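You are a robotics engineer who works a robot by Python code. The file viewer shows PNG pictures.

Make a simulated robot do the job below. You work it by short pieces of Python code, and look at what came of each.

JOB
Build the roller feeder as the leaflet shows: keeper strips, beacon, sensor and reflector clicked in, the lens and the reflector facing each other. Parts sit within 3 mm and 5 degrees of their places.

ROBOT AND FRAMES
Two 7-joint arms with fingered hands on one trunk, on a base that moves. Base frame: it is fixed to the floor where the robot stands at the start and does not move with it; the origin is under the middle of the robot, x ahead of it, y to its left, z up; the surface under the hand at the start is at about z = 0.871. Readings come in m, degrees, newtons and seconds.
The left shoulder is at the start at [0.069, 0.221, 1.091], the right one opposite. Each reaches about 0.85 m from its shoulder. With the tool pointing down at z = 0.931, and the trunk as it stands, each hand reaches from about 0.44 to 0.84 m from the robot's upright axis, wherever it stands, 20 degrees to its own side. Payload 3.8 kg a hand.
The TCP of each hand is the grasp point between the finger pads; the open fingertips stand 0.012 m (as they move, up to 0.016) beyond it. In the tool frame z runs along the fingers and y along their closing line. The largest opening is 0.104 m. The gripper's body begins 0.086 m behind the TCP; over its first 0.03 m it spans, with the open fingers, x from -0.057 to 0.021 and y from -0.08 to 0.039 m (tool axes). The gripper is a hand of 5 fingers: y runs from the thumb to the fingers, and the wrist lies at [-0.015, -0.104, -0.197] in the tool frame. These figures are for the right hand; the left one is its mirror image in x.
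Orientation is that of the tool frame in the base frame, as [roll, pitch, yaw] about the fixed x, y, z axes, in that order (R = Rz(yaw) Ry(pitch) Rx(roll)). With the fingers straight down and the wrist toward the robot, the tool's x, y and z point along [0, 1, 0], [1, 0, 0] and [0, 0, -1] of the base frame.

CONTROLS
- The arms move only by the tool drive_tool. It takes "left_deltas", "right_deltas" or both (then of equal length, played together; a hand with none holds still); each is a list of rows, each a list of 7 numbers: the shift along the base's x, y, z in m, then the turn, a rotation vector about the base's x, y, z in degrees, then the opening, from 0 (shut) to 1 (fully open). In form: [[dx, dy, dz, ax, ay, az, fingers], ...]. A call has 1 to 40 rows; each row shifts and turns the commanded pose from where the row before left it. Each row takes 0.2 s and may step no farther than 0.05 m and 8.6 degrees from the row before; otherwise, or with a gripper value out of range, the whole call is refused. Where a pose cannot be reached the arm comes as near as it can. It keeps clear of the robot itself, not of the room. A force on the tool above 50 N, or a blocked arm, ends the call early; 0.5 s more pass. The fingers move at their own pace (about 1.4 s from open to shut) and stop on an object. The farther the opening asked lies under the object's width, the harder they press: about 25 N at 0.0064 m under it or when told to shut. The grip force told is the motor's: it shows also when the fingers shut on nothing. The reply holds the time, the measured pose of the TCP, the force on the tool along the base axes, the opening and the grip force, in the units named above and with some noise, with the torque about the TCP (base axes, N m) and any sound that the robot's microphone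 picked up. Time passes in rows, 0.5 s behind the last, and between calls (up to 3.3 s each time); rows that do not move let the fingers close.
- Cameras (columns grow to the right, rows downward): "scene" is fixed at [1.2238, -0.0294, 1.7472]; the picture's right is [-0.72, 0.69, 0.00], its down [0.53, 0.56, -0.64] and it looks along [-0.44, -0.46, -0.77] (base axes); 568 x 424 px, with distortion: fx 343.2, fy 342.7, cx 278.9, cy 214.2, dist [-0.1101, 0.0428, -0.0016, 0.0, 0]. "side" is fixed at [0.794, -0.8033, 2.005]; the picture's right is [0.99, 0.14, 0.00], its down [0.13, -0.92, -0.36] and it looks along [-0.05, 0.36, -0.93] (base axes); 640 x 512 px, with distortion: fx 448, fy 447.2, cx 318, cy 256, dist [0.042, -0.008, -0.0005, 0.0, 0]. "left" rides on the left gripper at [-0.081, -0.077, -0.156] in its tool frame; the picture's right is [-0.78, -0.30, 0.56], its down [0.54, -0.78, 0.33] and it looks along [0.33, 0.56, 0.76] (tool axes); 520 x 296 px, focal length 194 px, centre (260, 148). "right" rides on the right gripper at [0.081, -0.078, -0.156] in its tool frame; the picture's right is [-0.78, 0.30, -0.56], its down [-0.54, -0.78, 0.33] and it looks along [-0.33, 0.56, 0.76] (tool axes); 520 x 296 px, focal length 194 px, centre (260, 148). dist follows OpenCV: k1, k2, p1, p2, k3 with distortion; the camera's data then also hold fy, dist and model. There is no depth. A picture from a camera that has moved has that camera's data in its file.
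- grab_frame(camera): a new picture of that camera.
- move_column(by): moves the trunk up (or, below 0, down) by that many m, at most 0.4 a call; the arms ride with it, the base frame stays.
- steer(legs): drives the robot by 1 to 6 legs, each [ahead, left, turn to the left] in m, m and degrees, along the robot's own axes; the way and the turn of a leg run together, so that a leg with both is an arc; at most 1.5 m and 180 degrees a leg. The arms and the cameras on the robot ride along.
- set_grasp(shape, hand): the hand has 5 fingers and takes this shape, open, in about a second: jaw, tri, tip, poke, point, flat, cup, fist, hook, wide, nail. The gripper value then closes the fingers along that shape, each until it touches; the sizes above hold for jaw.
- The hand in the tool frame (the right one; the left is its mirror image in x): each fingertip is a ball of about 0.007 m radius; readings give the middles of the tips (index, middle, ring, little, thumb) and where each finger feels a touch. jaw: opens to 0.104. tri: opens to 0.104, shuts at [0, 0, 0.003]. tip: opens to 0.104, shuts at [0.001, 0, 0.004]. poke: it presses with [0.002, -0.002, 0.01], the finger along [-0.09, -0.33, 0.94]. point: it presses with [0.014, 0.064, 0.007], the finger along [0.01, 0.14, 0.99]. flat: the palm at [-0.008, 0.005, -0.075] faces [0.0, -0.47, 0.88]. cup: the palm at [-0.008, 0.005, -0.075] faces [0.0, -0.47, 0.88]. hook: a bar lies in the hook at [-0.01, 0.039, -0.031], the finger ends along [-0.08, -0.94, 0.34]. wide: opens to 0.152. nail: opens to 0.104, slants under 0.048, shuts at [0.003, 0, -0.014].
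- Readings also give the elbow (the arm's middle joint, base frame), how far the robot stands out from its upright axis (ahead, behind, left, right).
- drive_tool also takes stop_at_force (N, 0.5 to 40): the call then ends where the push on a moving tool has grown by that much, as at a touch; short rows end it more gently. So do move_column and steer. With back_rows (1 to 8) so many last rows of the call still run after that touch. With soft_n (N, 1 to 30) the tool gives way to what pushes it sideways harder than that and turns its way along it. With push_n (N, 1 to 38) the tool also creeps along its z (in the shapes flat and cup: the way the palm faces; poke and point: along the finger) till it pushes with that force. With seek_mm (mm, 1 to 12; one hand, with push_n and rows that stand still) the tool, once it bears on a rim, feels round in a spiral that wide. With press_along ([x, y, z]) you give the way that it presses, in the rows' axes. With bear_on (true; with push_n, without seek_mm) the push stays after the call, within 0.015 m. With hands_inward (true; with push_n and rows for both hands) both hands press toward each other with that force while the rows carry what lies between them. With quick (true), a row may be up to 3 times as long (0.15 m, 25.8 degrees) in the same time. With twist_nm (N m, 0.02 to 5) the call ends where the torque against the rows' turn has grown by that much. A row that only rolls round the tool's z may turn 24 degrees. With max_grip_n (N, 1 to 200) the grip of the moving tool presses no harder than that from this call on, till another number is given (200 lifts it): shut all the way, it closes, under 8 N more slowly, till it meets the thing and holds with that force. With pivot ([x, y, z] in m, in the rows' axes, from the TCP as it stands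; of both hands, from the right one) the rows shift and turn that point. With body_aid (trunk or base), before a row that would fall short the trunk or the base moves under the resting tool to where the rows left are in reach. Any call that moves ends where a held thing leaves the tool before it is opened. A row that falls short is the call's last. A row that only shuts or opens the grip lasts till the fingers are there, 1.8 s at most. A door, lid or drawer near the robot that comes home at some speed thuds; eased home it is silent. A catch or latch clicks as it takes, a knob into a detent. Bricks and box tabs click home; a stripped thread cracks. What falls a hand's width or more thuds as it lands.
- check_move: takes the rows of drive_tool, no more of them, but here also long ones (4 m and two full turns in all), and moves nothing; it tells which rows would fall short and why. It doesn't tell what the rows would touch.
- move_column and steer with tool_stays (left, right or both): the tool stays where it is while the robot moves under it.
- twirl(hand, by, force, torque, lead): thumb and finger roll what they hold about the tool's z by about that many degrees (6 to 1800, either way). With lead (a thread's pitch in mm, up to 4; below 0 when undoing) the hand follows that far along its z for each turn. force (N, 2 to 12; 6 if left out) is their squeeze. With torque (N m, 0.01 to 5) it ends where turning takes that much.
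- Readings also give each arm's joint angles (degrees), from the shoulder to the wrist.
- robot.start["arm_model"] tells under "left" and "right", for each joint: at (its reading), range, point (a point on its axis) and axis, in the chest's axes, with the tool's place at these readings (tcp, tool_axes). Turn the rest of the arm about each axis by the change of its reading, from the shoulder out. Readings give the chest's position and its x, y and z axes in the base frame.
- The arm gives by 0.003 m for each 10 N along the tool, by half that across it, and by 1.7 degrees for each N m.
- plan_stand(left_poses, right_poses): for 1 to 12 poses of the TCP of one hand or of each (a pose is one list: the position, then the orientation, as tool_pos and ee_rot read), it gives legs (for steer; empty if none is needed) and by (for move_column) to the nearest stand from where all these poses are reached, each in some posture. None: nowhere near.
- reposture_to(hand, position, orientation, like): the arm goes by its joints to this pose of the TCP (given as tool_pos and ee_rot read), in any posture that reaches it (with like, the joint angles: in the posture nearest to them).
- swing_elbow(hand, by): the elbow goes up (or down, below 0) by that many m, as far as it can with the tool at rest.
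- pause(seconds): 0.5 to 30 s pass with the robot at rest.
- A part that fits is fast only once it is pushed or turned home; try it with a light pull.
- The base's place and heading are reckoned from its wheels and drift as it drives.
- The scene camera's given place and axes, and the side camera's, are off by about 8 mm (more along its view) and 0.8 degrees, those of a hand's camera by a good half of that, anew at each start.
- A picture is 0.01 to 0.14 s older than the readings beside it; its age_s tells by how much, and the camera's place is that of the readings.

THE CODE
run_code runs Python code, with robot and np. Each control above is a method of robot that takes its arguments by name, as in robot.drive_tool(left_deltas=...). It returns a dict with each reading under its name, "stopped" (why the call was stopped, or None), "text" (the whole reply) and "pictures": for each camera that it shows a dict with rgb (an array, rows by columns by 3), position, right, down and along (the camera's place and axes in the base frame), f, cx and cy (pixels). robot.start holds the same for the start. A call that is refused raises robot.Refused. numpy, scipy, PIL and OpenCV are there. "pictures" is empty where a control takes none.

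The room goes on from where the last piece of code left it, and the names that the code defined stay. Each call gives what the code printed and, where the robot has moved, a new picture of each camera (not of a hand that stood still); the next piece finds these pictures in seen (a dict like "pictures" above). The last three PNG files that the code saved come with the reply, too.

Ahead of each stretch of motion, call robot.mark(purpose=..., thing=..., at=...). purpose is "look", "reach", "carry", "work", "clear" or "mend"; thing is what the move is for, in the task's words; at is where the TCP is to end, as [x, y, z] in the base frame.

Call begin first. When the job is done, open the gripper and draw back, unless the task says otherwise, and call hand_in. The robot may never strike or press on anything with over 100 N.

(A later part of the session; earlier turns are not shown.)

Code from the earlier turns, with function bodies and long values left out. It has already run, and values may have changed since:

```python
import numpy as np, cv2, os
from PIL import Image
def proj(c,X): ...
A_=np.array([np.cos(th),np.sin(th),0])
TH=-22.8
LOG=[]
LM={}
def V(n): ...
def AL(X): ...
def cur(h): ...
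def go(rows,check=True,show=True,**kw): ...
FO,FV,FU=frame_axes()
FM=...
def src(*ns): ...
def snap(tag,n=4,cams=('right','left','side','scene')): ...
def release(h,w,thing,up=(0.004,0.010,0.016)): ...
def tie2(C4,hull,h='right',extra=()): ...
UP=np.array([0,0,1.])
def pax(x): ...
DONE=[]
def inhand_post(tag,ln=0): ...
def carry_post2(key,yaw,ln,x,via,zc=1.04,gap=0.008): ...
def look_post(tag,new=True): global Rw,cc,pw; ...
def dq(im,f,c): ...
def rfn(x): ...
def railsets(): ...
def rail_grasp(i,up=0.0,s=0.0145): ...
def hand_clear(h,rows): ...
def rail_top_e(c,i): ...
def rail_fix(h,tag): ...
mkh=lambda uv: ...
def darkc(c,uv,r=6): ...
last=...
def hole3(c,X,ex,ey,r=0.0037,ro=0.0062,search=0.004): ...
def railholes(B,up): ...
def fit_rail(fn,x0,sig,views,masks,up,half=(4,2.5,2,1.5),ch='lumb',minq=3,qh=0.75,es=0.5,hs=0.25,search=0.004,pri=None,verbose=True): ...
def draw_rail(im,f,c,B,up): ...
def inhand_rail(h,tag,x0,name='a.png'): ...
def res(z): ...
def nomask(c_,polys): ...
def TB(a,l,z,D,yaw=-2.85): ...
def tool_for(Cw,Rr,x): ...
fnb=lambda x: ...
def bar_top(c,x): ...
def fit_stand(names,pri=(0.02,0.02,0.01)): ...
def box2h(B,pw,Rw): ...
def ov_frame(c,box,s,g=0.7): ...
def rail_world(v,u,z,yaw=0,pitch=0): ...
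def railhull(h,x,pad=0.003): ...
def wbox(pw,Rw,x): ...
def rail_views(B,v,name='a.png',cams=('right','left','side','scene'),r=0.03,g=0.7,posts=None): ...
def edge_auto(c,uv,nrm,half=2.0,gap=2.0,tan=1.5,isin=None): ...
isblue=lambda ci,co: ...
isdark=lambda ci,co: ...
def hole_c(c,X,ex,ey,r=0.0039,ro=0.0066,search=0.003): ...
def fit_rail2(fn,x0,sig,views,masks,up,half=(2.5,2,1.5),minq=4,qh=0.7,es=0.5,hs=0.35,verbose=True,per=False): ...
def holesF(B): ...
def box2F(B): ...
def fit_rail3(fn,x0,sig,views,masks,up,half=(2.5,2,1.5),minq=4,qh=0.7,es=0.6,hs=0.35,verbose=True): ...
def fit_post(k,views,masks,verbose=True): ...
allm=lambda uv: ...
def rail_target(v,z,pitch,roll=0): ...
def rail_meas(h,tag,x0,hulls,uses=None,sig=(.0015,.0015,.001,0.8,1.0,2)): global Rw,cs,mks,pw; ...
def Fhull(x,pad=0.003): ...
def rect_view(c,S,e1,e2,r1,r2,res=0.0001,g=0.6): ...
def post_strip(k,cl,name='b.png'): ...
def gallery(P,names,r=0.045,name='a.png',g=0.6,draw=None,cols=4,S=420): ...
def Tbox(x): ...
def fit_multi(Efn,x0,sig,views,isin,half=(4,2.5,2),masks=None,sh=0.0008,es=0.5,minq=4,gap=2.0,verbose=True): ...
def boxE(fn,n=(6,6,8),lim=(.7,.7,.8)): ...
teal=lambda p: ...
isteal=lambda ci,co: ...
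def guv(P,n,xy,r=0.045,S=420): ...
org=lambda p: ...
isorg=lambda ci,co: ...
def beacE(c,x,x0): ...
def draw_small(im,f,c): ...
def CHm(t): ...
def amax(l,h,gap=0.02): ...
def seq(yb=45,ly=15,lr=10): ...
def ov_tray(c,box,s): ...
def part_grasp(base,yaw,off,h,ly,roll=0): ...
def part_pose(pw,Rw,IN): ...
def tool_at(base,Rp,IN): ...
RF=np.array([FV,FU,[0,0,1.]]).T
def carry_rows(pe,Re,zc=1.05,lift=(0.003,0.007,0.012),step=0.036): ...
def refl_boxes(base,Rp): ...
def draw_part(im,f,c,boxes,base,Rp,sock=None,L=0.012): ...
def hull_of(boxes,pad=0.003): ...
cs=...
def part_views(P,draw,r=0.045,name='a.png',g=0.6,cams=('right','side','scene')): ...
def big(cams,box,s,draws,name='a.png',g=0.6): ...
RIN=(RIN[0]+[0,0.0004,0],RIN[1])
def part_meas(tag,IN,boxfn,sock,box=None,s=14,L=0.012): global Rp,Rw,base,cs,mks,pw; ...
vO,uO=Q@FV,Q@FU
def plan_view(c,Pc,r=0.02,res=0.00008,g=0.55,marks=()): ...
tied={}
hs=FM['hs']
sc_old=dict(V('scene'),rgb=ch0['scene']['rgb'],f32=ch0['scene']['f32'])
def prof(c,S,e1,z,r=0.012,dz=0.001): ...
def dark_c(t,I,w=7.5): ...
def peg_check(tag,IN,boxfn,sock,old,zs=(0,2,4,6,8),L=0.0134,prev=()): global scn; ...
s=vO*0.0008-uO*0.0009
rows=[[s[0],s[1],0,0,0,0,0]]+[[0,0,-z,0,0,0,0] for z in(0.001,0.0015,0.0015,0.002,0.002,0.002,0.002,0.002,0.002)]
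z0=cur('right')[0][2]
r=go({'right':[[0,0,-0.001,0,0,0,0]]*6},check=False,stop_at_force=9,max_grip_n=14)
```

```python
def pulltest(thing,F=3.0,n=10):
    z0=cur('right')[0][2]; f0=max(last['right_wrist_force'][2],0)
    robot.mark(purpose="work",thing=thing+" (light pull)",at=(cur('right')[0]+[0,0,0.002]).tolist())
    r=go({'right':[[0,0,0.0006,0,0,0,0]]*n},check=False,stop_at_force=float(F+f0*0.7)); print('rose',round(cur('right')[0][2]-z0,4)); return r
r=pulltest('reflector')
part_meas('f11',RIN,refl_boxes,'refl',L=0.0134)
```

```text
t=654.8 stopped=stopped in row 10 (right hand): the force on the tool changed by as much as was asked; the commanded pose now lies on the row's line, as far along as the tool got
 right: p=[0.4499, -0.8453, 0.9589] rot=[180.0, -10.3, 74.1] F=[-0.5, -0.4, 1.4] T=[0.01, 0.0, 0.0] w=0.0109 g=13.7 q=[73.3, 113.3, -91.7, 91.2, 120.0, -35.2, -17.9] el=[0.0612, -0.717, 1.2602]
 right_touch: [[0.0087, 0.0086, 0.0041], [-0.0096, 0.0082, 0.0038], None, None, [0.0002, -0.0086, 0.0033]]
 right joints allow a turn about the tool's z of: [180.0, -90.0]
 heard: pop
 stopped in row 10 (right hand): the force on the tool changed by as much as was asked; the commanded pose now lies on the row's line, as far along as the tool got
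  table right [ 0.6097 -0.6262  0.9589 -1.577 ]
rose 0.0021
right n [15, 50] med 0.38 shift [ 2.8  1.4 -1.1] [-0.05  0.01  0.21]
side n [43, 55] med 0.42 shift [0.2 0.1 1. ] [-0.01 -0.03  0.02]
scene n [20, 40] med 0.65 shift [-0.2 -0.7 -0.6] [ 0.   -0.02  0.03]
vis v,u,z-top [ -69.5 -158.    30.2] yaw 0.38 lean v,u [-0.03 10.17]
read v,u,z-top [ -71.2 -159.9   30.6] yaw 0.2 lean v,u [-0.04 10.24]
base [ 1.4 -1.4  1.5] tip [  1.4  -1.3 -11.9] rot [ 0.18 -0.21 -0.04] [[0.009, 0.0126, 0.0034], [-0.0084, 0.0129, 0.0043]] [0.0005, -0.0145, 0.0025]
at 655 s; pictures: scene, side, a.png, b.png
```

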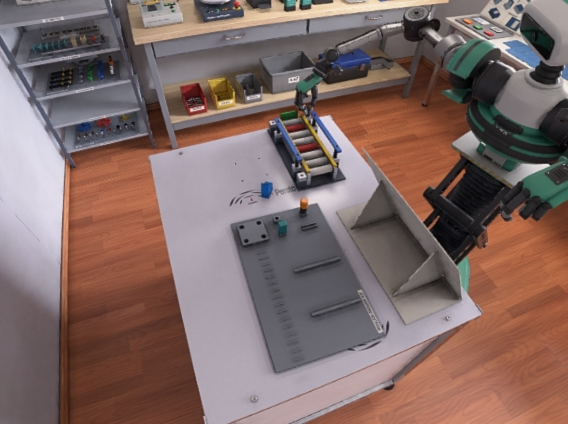

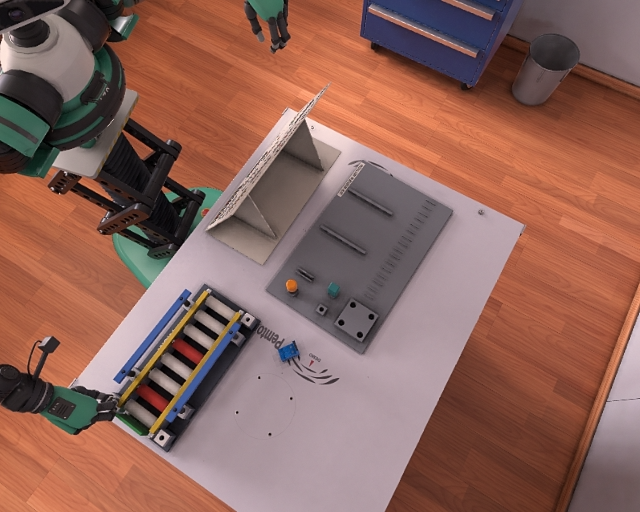

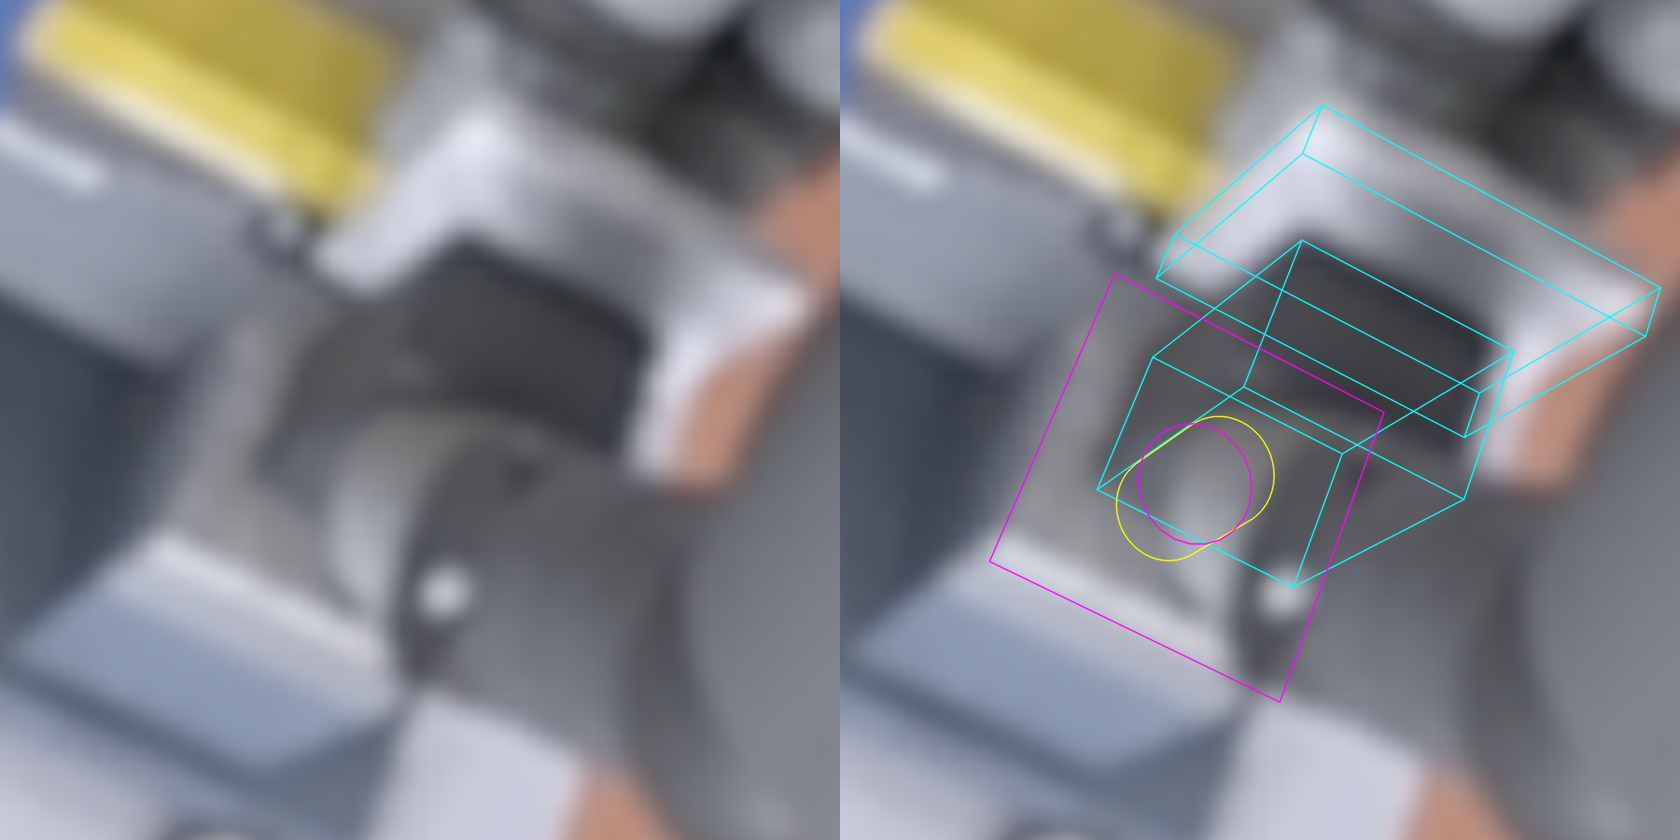

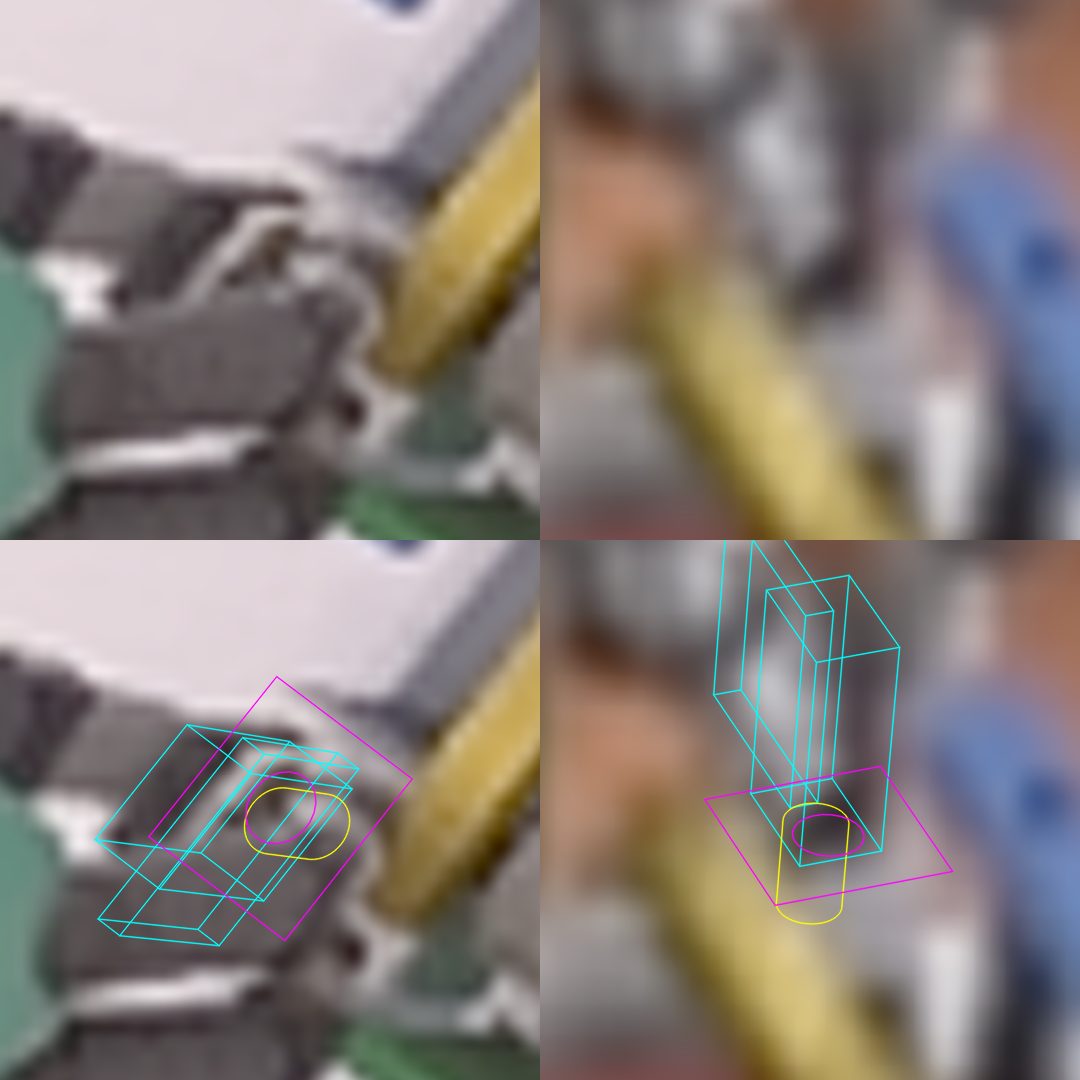

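```python
for L_ in LOG[-6:]:
    print(L_['text'][:1200]); print('-----')
part_meas('rp0',RIN,refl_boxes,'refl',L=0.0134)
```

```text
9.9, -10.3, 74.1]
right_wrist_force: [0.7, 0.2, 1.4]
right_wrist_torque: [0.01, 0.04, 0.0]
right_width: 0.0122
right_grasp_force: 10.3
right_shape: tri
right_fingertips: [[0.0092, 0.0141, 0.0035], [-0.0091, 0.0132, 0.0037], [-0.0251, -0.004, -0.0658], [-0.0366, -0.005, -0.0699], [0.0015, -0.0131, 0.0023]]
right_touch: [[0.0088, 0.0087, 0.0043], [-0.0077, 0.0081, 0.0038], -, -, [0.0011, -0.0099, 0.0032]]
right_joint angles: [73.1, 114.1, -89.9, 92.1, 118.9, -36.7, -16.4]
right_elbow: [0.0594, -0.7152, 1.2669]
right joints allow a turn about the tool's z of: [140.0, -90.0]
trunk travel left (down, up): [-0.304, 0.152]
robot x, y, heading: [0.1133, -0.2141, 0.5]

-----
clock: 647.0
left_tool_pos: [0.5648, -0.0089, 1.2195]
left_ee_rot: [179.7, -0.1, 70.4]
left_wrist_force: [0.7, 0.1, -0.1]
left_wrist_torque: [-0.02, -0.01, -0.01]
left_width: 0.0286
left_grasp_force: 0.1
left_shape: tri
left_fingertips: [[-0.0088, 0.0205, 0.0036], [0.0072, 0.0208, 0.004], [0.0254, -0.0067, -0.0544], [0.0361, -0.0078, -0.062], [0.0005, -0.0208, 0.0033]]
left_joint angles: [80.9, 58.0, -41.4, 115.8, 79.2, -95.7, 30.0]
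left_elbow: [0.3117, 0.2459, 1.2139]
right_tool_pos: [0.45, -0.8433, 0.9698]
right_ee_rot: [-179.9, -10.3, 74.1]
right_wrist_force: [0.4, 0.3, 1.5]
right_wrist_torque: [0.0, -0.03, 0.0]
right_width: 0.0122
right_grasp_force: 10.0
right_shape: tri
right_fingertips: [[0.0092, 0.0141, 0.0035], [-0.0091, 0.0132, 0.0037], [-0.0251, -0.004, -0.0658], [-0.0366, -0.005, -0.0699], [0.0015, -0.0131, 0.0023]]
right_touch: [[0.0085, 0.0087, 0.003], [-0.0082, 0.0085, 0.004], -, -, [0.0003, -0.0094, 0.0024]]
right_joint angles: [73.1, 114.1, -89.9, 91.9, 119.1, -36.8, -16.6]
right_elbow: [0.0608, -0.7121, 1.2635]
right joints allow a turn about the tool's z of: [140.0, -90.0]
trunk travel left (down, up): [-0.304, 0.152]
robot x, y, heading: [0.1133, -0.2141, 0.5]
st
-----
clock: 647.7
left_tool_pos: [0.5648, -0.009, 1.2196]
left_ee_rot: [179.6, -0.1, 70.4]
left_wrist_force: [0.4, 0.1, -0.8]
left_wrist_torque: [0.01, 0.02, 0.01]
left_width: 0.0286
left_grasp_force: 0.0
left_shape: tri
left_fingertips: [[-0.0088, 0.0205, 0.0036], [0.0072, 0.0208, 0.004], [0.0254, -0.0067, -0.0544], [0.0361, -0.0078, -0.062], [0.0005, -0.0208, 0.0033]]
left_joint angles: [81.0, 58.0, -41.4, 115.7, 79.2, -95.7, 30.0]
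left_elbow: [0.3117, 0.2459, 1.2139]
right_tool_pos: [0.4489, -0.844, 0.9729]
right_ee_rot: [-179.9, -10.3, 74.1]
right_wrist_force: [0.7, -0.8, 0.5]
right_wrist_torque: [-0.01, 0.0, 0.01]
right_width: 0.0122
right_grasp_force: 9.7
right_shape: tri
right_fingertips: [[0.0092, 0.0141, 0.0035], [-0.0091, 0.0132, 0.0037], [-0.0251, -0.004, -0.0658], [-0.0366, -0.005, -0.0699], [0.0004, -0.014, 0.0029]]
right_touch: [[0.009, 0.0089, 0.0034], [-0.0089, 0.0089, 0.0038], -, -, [-0.0001, -0.0085, 0.0032]]
right_joint angles: [73.1, 114.3, -89.4, 92.1, 118.9, -37.2, -16.3]
right_elbow: [0.0599, -0.7166, 1.2645]
right joints allow a turn about the tool's z of: [140.0, -90.0]
trunk travel left (down, up): [-0.304, 0.152]
robot x, y, heading: [0.1133, -0.2141, 0.5]
sta
-----
clock: 650.1
left_tool_pos: [0.5647, -0.0087, 1.2196]
left_ee_rot: [179.6, -0.1, 70.4]
left_wrist_force: [0.0, -0.8, 0.3]
left_wrist_torque: [0.01, -0.01, 0.0]
left_width: 0.0286
left_grasp_force: 0.0
left_shape: tri
left_fingertips: [[-0.0088, 0.0205, 0.0036], [0.0072, 0.0208, 0.004], [0.0254, -0.0067, -0.0544], [0.0361, -0.0078, -0.062], [0.0005, -0.0208, 0.0033]]
left_joint angles: [80.9, 58.0, -41.4, 115.8, 79.2, -95.7, 30.0]
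left_elbow: [0.3117, 0.2459, 1.2139]
right_tool_pos: [0.4492, -0.8461, 0.9576]
right_ee_rot: [180.0, -10.3, 74.1]
right_wrist_force: [0.1, 0.6, 1.4]
right_wrist_torque: [-0.01, -0.04, 0.03]
right_width: 0.0122
right_grasp_force: 10.4
right_shape: tri
right_fingertips: [[0.0092, 0.0141, 0.0035], [-0.0091, 0.0132, 0.0037], [-0.0251, -0.004, -0.0658], [-0.0366, -0.005, -0.0699], [0.0004, -0.014, 0.0029]]
right_touch: [[0.0092, 0.0088, 0.0038], [-0.0101, 0.0093, 0.004], -, -, [-0.0004, -0.0086, 0.0025]]
right_joint angles: [73.4, 113.1, -91.8, 91.0, 120.1, -35.2, -18.0]
right_elbow: [0.0623, -0.7191, 1.261]
right joints allow a turn about the tool's z of: [180.0, -90.0]
trunk travel left (down, up): [-0.304, 0.152]
robot x, y, heading: [0.1133, -0.214, 0.5]
st
-----
clock: 652.0
left_tool_pos: [0.5645, -0.0067, 1.2184]
left_ee_rot: [179.6, -0.1, 70.4]
left_wrist_force: [-0.6, -0.4, -0.1]
left_wrist_torque: [0.04, 0.0, 0.03]
left_width: 0.0286
left_grasp_force: 0.0
left_shape: tri
left_fingertips: [[-0.0088, 0.0205, 0.0036], [0.0072, 0.0208, 0.004], [0.0254, -0.0067, -0.0544], [0.0361, -0.0078, -0.062], [0.0005, -0.0208, 0.0033]]
left_joint angles: [81.0, 58.0, -41.4, 115.7, 79.2, -95.7, 30.0]
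left_elbow: [0.3117, 0.2459, 1.2139]
right_tool_pos: [0.4495, -0.843, 0.9568]
right_ee_rot: [180.0, -10.3, 74.2]
right_wrist_force: [-0.7, 1.8, 3.7]
right_wrist_torque: [0.0, 0.0, 0.03]
right_width: 0.0125
right_grasp_force: 14.4
right_shape: tri
right_fingertips: [[0.0072, 0.013, 0.0028], [-0.0077, 0.0115, 0.0026], [-0.0251, -0.004, -0.0658], [-0.0366, -0.005, -0.0699], [0.0007, -0.0155, 0.0032]]
right_touch: [[0.0087, 0.0076, 0.0024], [-0.0082, 0.0082, 0.0031], -, -, [0.0009, -0.0101, 0.003]]
right_joint angles: [73.5, 113.0, -92.1, 90.8, 120.4, -35.1, -18.4]
right_elbow: [0.0623, -0.7191, 1.261]
right joints allow a turn about the tool's z of: [180.0, -80.0]
trunk travel left (down, up): [-0.304, 0.152]
robot x, y, heading: [0.1133, -0.214, 0.5]
stands
-----
clock: 654.8
left_tool_pos: [0.5634, -0.0081, 1.2206]
left_ee_rot: [179.7, -0.1, 70.4]
left_wrist_force: [-0.7, -0.3, 0.0]
left_wrist_torque: [0.02, 0.01, 0.0]
left_width: 0.0286
left_grasp_force: 0.0
left_shape: tri
left_fingertips: [[-0.0088, 0.0205, 0.0036], [0.0072, 0.0208, 0.004], [0.0254, -0.0067, -0.0544], [0.0361, -0.0078, -0.062], [0.0005, -0.0208, 0.0033]]
left_joint angles: [80.9, 58.0, -41.4, 115.8, 79.2, -95.7, 30.0]
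left_elbow: [0.3117, 0.2459, 1.2139]
right_tool_pos: [0.4499, -0.8453, 0.9589]
right_ee_rot: [180.0, -10.3, 74.1]
right_wrist_force: [-0.5, -0.4, 1.4]
right_wrist_torque: [0.01, 0.0, 0.0]
right_width: 0.0109
right_grasp_force: 13.7
right_shape: tri
right_fingertips: [[0.009, 0.0126, 0.0034], [-0.0084, 0.0129, 0.0043], [-0.0251, -0.004, -0.0658], [-0.0366, -0.005, -0.0699], [0.0005, -0.0145, 0.0025]]
right_touch: [[0.0087, 0.0086, 0.0041], [-0.0096, 0.0082, 0.0038], -, -, [0.0002, -0.0086, 0.0033]]
right_joint angles: [73.3, 113.3, -91.7, 91.2, 120.0, -35.2, -17.9]
right_elbow: [0.0612, -0.717, 1.2602]
right joints allow a turn about the tool's z of: [180.0, -90.0]
trunk travel left (down, up): [-0.304, 0.152]
robot x, y, heading: [0.1133, -0.2141, 0.5]
sta
-----
right Traceback (most recent call last):
  File "code259", line 7, in part_meas
    cs,mks=tie2(C4,hull_of(boxfn(base,Rp))+[base+boxpts([-.006,-.006,-.016],[.006,.006,0])],extra=DONE)
           ~~~~^^^^^^^^^^^^^^^^^^^^^^^^^^^^^^^^^^^^^^^^^^^^^^^^^^^^^^^^^^^^^^^^^^^^^^^^^^^^^^^^^^^^^^^^
  File "code150", line 23, in tie2
    print(cam,end=' '); out[cam]=fit_cam2(c,mask_of(own,hp+bp),[(E,'lum',7,0.5),(EK,'yl',8,1.2)],sp=0.002,sr=0.15 if own else 0.08,half=(4,2.5,2) if own else (2.5,1.5,1.5))
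                                 ~~~~~~~~^^^^^^^^^^^^^^^^^^^^^^^^^^^^^^^^^^^^^^^^^^^^^^^^^^^^^^^^^^^^^^^^^^^^^^^^^^^^^^^^^^^^^^^^^^^^^^^^^^^^^^^^^^^^^^^^^^^^^^^^^^^^^^^^^^^
  File "code150", line 11, in fit_cam2
    if verbose: print('n',[len(m[0]) for m in M],'med',np.median(np.abs(s.fun)).round(2),'shift',(AL(z[:3]*sg[:3])*1e3).round(1),np.degrees(z[3:]*sg[3:]).round(2))
                                                                                                  ~~^^^^^^^^^^^^^^
  File "code17", line 11, in AL
    def AL(X): X=np.asarray(X); return np.stack([X@A_,X@L_,X[...,2]],-1)
                                                      ~^~~
ValueError: matmul: Input operand 1 does not have enough dimensions (has 0, gufunc core with signature (n?,k),(k,m?)->(n?,m?) requires 1)
at 655 s; pictures: none, as the robot has not moved
```

```python
print(A_, TH)
L_=np.cross([0,0,1.],A_); print(L_, AL(LM['refl']), AL(LM['sens']))
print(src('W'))
for lg in LOG[-3:]:
    t=lg['text']; print(lg.get('clock'),lg.get('stopped'),lg.get('heard'),t[-300:])
part_meas('rp0',RIN,refl_boxes,'refl',L=0.0134)
```

```text
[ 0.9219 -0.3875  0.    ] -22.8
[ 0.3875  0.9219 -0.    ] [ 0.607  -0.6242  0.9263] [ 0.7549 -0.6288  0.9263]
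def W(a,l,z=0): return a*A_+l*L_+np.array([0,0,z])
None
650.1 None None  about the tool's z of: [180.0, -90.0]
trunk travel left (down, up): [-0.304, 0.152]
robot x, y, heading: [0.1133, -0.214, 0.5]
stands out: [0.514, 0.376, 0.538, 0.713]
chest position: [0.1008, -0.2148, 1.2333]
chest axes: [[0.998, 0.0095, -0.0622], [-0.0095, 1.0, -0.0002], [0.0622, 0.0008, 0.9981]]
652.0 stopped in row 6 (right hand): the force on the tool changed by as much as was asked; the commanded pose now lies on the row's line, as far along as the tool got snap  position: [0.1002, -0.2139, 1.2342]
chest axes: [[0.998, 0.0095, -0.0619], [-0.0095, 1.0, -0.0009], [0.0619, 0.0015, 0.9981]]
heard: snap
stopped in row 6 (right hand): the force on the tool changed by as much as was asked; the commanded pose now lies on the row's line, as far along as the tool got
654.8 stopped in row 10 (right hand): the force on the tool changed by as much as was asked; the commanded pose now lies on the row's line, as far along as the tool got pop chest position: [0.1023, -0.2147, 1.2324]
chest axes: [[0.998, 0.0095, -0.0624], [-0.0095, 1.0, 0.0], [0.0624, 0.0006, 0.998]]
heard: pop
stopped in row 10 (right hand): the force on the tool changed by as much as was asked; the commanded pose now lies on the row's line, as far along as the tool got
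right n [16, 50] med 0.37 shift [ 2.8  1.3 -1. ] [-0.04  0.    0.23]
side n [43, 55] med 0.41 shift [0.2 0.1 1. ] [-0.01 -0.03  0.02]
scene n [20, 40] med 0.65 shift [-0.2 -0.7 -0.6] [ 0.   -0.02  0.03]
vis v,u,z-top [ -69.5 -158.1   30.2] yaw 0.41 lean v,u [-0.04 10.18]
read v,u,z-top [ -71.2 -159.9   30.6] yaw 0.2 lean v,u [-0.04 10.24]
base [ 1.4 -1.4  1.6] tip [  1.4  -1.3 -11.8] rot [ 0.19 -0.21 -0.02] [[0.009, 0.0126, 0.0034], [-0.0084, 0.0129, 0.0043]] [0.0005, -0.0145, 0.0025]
at 655 s; pictures: a.png, b.png
```

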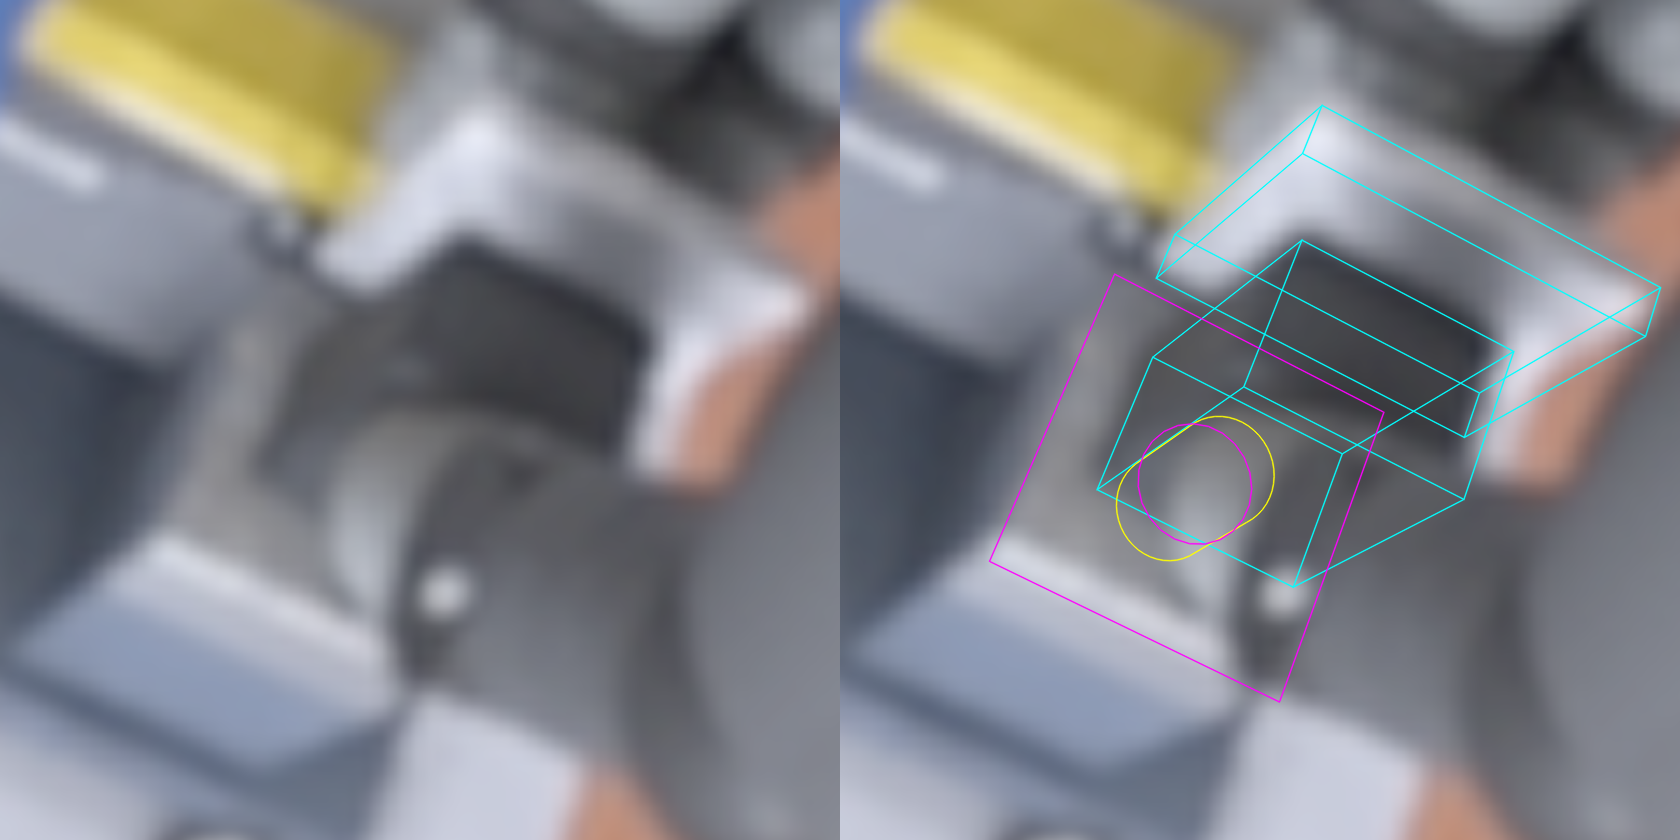

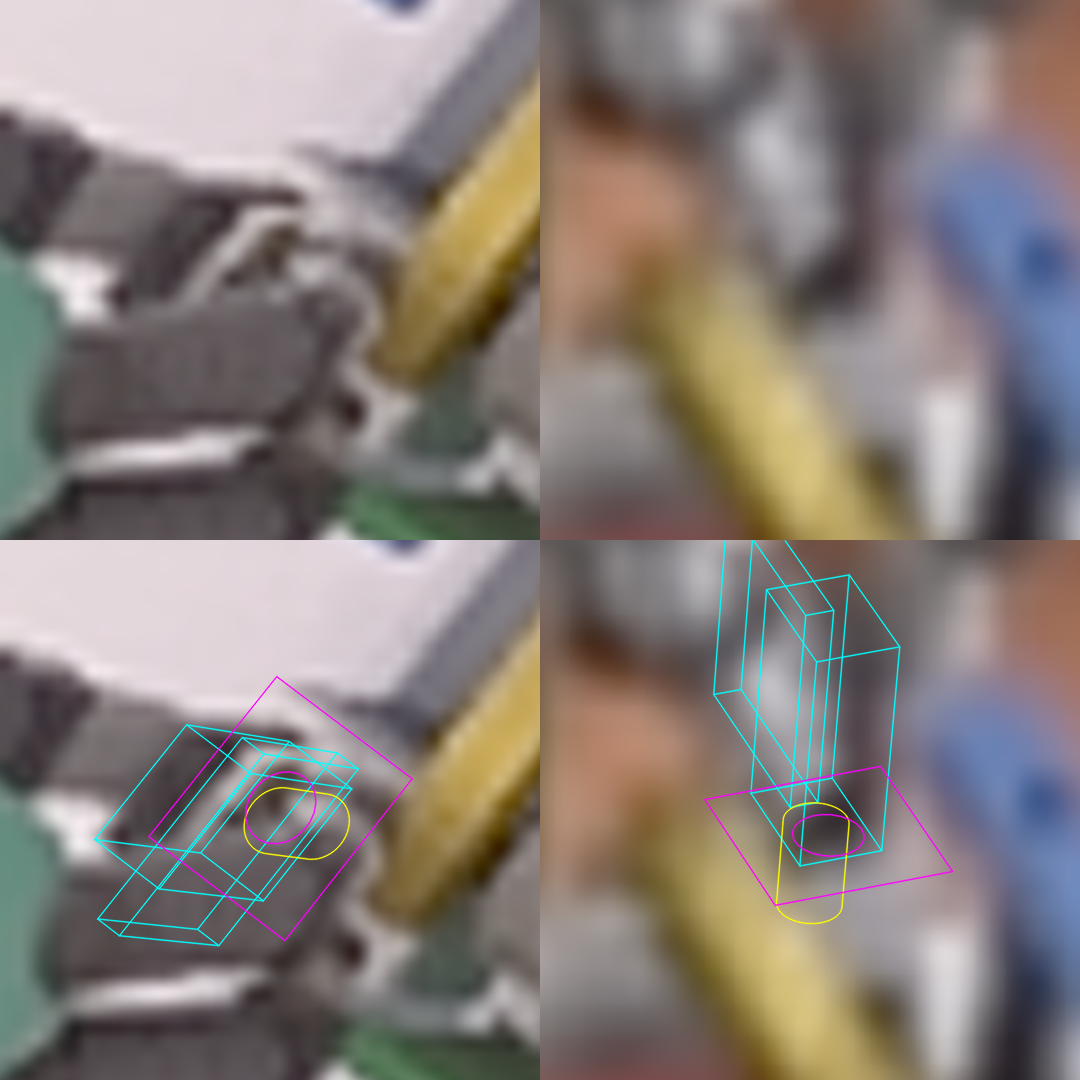

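```python
p0=cur('right')[0]
robot.mark(purpose='mend',thing='reflector (lift clear of the catch, press home again)',at=(p0-[0,0,0.002]).tolist())
r=go({'right':[[0,0,0.003,0,0,0,0],[0,0,0.004,0,0,0,0]]},check=False)
z1=cur('right')[0][2]
r=go({'right':[[0,0,-0.003,0,0,0,0],[0,0,-0.003,0,0,0,0]]+[[0,0,-0.001,0,0,0,0]]*11},check=False,stop_at_force=12)
print(z1-cur('right')[0][2],last['right_fingertips'])
```

```text
t=655.6 stopped=None
 right: p=[0.4497, -0.8459, 0.9657] rot=[-179.9, -10.3, 74.1] F=[0.4, 0.4, 0.1] T=[0.01, -0.03, -0.01] w=0.0108 g=14.1 q=[73.2, 113.7, -90.6, 91.4, 119.7, -36.2, -17.4] el=[0.0616, -0.7172, 1.2612]
 right_touch: [[0.0088, 0.0083, 0.0039], [-0.0088, 0.0077, 0.0043], None, None, [-0.0005, -0.0094, 0.0031]]
 right joints allow a turn about the tool's z of: [140.0, -90.0]
  table right [ 0.6097 -0.6268  0.9657 -1.5592]
t=658.6 stopped=stopped in row 13 (right hand): the force on the tool changed by as much as was asked; the commanded pose now lies on the row's line, as far along as the tool got
 right: p=[0.4499, -0.8441, 0.9572] rot=[179.7, -10.2, 74.2] F=[-0.9, 1.9, 3.3] T=[0.04, -0.02, 0.02] w=0.011 g=14.0 q=[73.5, 113.2, -92.3, 91.0, 120.6, -34.7, -18.7] el=[0.0622, -0.7171, 1.2585]
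 right_touch: [[0.0094, 0.0097, 0.004], [-0.0088, 0.008, 0.0035], None, None, [0.0006, -0.01, 0.0028]]
 right joints allow a turn about the tool's z of: [180.0, -90.0]
 heard: snap
 stopped in row 13 (right hand): the force on the tool changed by as much as was asked; the commanded pose now lies on the row's line, as far along as the tool got
  table right [ 0.6094 -0.625   0.9572 -1.5302]
0.008499999999999952 [[0.009, 0.0126, 0.0034], [-0.0084, 0.0129, 0.0043], [-0.0251, -0.004, -0.0658], [-0.0366, -0.005, -0.0699], [-0.0003, -0.015, 0.0024]]
at 659 s; pictures: scene, side
```

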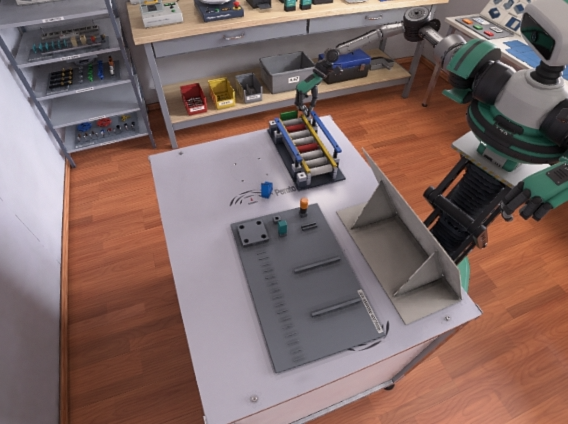

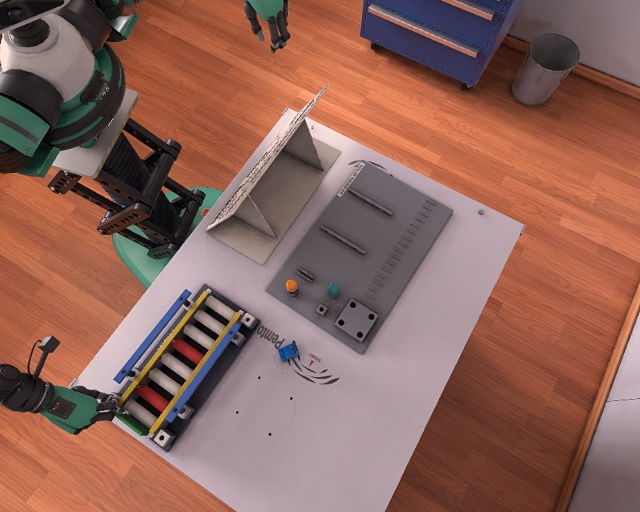

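```python
def lightpull(thing,n=4,dz=0.0005,F=2.5):
    z0=cur('right')[0][2]
    robot.mark(purpose="work",thing=thing+" (light pull)",at=(cur('right')[0]+[0,0,n*dz]).tolist())
    r=go({'right':[[0,0,dz,0,0,0,0]]*n+[[0,0,0,0,0,0,0]]*3},check=False,stop_at_force=F); print('rose',round(cur('right')[0][2]-z0,4),last['right_fingertips'][:2],last['right_fingertips'][4]); return r
r=lightpull('reflector')
print(r['text'][-500:])
```

```text
t=660.1 stopped=None
 right: p=[0.4499, -0.844, 0.9575] rot=[-179.9, -10.3, 74.1] F=[-1.0, 2.6, 1.2] T=[-0.01, -0.06, 0.0] w=0.0109 g=13.3 q=[73.3, 113.1, -91.9, 90.9, 120.4, -35.3, -18.3] el=[0.0645, -0.7167, 1.2612]
 left_mean force: [-0.05, 0.05, 0.19]
 right_mean force: [-0.96, 2.58, 0.68]
 right_touch: [[0.0097, 0.0084, 0.0039], [-0.0099, 0.0075, 0.0043], None, None, [0.0006, -0.0094, 0.003]]
 right joints allow a turn about the tool's z of: [180.0, -90.0]
  table right [ 0.6094 -0.6249  0.9575 -1.5592]
rose 0.0003 [[0.009, 0.0126, 0.0034], [-0.0084, 0.0129, 0.0043]] [-0.0003, -0.015, 0.0024]
 0.0039], [-0.0099, 0.0075, 0.0043], -, -, [0.0006, -0.0094, 0.003]]
right_joint angles: [73.3, 113.1, -91.9, 90.9, 120.4, -35.3, -18.3]
right_elbow: [0.0645, -0.7167, 1.2612]
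right joints allow a turn about the tool's z of: [180.0, -90.0]
trunk travel left (down, up): [-0.304, 0.152]
robot x, y, heading: [0.1133, -0.214, 0.5]
stands out: [0.514, 0.376, 0.538, 0.713]
chest position: [0.1015, -0.2143, 1.2333]
chest axes: [[0.998, 0.0093, -0.0622], [-0.0094, 1.0, -0.0004], [0.0622, 0.001, 0.9981]]
at 660 s; pictures: scene, side
```

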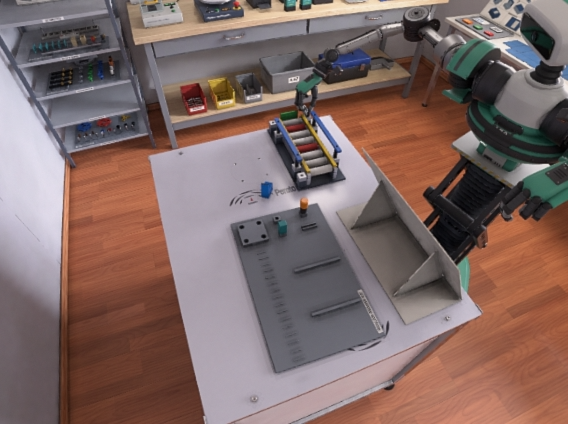

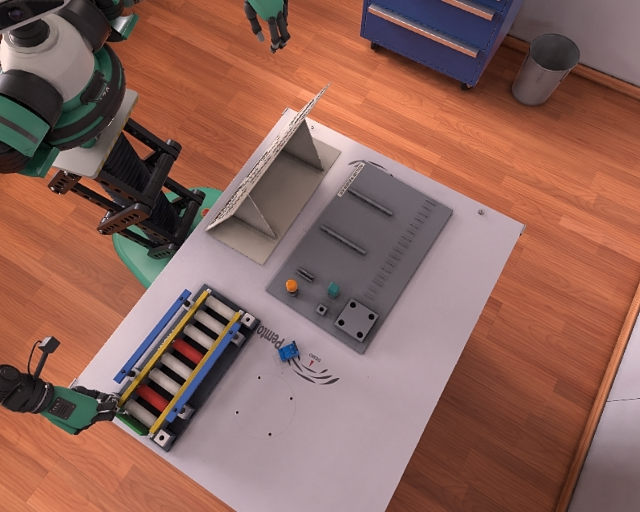

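```python
z0=cur('right')[0][2]
robot.mark(purpose="work",thing="reflector (light pull)",at=(cur('right')[0]+[0,0,0.001]).tolist())
rows=[[-0.0003,0.0008,0.0005,0,0,0,0]]*2+[[0,0,0.0005,0,0,0,0]]*5+[[0,0,0,0,0,0,0]]*3
r=go({'right':rows},check=False,stop_at_force=6); print('rose',round(cur('right')[0][2]-z0,4),last['right_fingertips'])
```

```text
t=662.8 stopped=stopped in row 10 (right hand): the force on the tool changed by as much as was asked; the commanded pose now lies on the row's line, as far along as the tool got
 right: p=[0.4499, -0.8437, 0.9578] rot=[-179.9, -10.3, 74.0] F=[0.8, -0.4, -4.0] T=[0.0, -0.06, -0.01] w=0.0098 g=15.0 q=[73.2, 113.4, -91.7, 91.4, 120.3, -35.1, -18.0] el=[0.0611, -0.7163, 1.2611]
 left_mean force: [-0.27, 0.1, 0.08]
 right_mean force: [-0.02, 0.83, -6.03]
 right_touch: [[0.0106, 0.0083, 0.0039], [-0.0086, 0.0084, 0.0046], None, None, [0.0005, -0.0101, 0.0035]]
 right joints allow a turn about the tool's z of: [180.0, -90.0]
 stopped in row 10 (right hand): the force on the tool changed by as much as was asked; the commanded pose now lies on the row's line, as far along as the tool got
  table right [ 0.6093 -0.6246  0.9578 -1.6592]
rose 0.0003 [[0.009, 0.0126, 0.0034], [-0.0084, 0.0129, 0.0043], [-0.0251, -0.004, -0.0658], [-0.0366, -0.005, -0.0699], [-0.0003, -0.015, 0.0024]]
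at 663 s; pictures: scene, side
```

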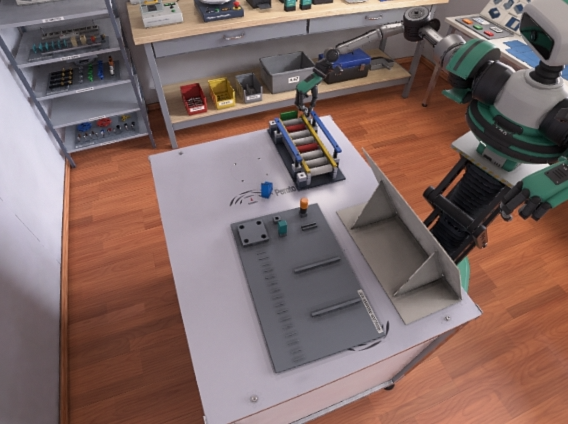

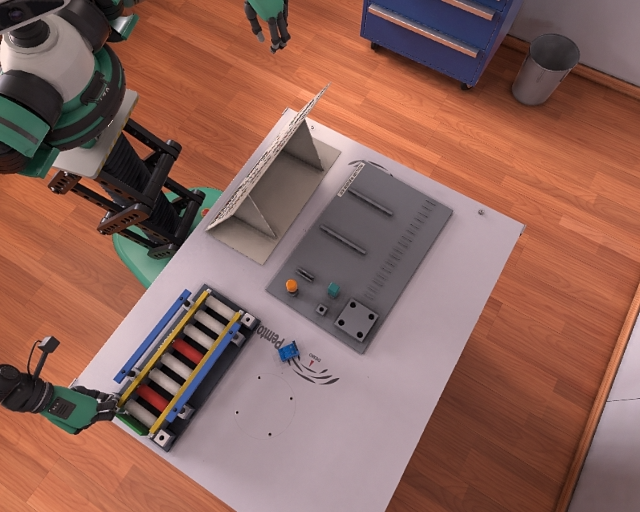

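```python
release('right',0.27,'reflector')
print(last['right_tool_pos'],last['right_wrist_force'],last.get('heard'))
C4=snap('g0',8,cams=('right','side','scene'))
Sx=LM['refl']; RDONE=hull_of(refl_boxes(Sx,RF))
cs,mks=tie2(C4,RDONE,extra=DONE)
def dr_(im,f,c):
    draw_part(im,f,c,refl_boxes(Sx,RF),Sx,RF,None,0.001); hs_=FM['hs']
    P=np.array([Sx+a*hs_*FV+b*hs_*FU for a,b in((1,1),(1,-1),(-1,-1),(-1,1))]); cv2.polylines(im,[np.round(f(proj(c,P))*8).astype(np.int32)],True,(255,0,255),1,cv2.LINE_AA,3)
m=np.round(proj(cs['right'],Sx+UP*0.015)[0]).astype(int)
big([cs['right']]*2,(m[0]-32,m[1]-30,m[0]+28,m[1]+30),14,[None,dr_],name='a.png')
part_views(Sx+UP*0.015,dr_,r=0.04,name='b.png',cams=('side','scene'))
```

```text
t=665.1 stopped=None
 right joints allow a turn about the tool's z of: [130.0, -90.0]
[0.4492, -0.8439, 0.9884] [0.3, -0.7, 0.3] None
right n [17, 56] med 0.32 shift [2.9 0.8 0.4] [0.   0.09 0.24]
side n [43, 55] med 0.4 shift [0.2 0.1 0.9] [-0.01 -0.03  0.03]
scene n [19, 38] med 0.59 shift [-0.2 -0.8 -0.7] [ 0.01 -0.03  0.04]
at 665 s; pictures: scene, right, side, a.png, b.png
```

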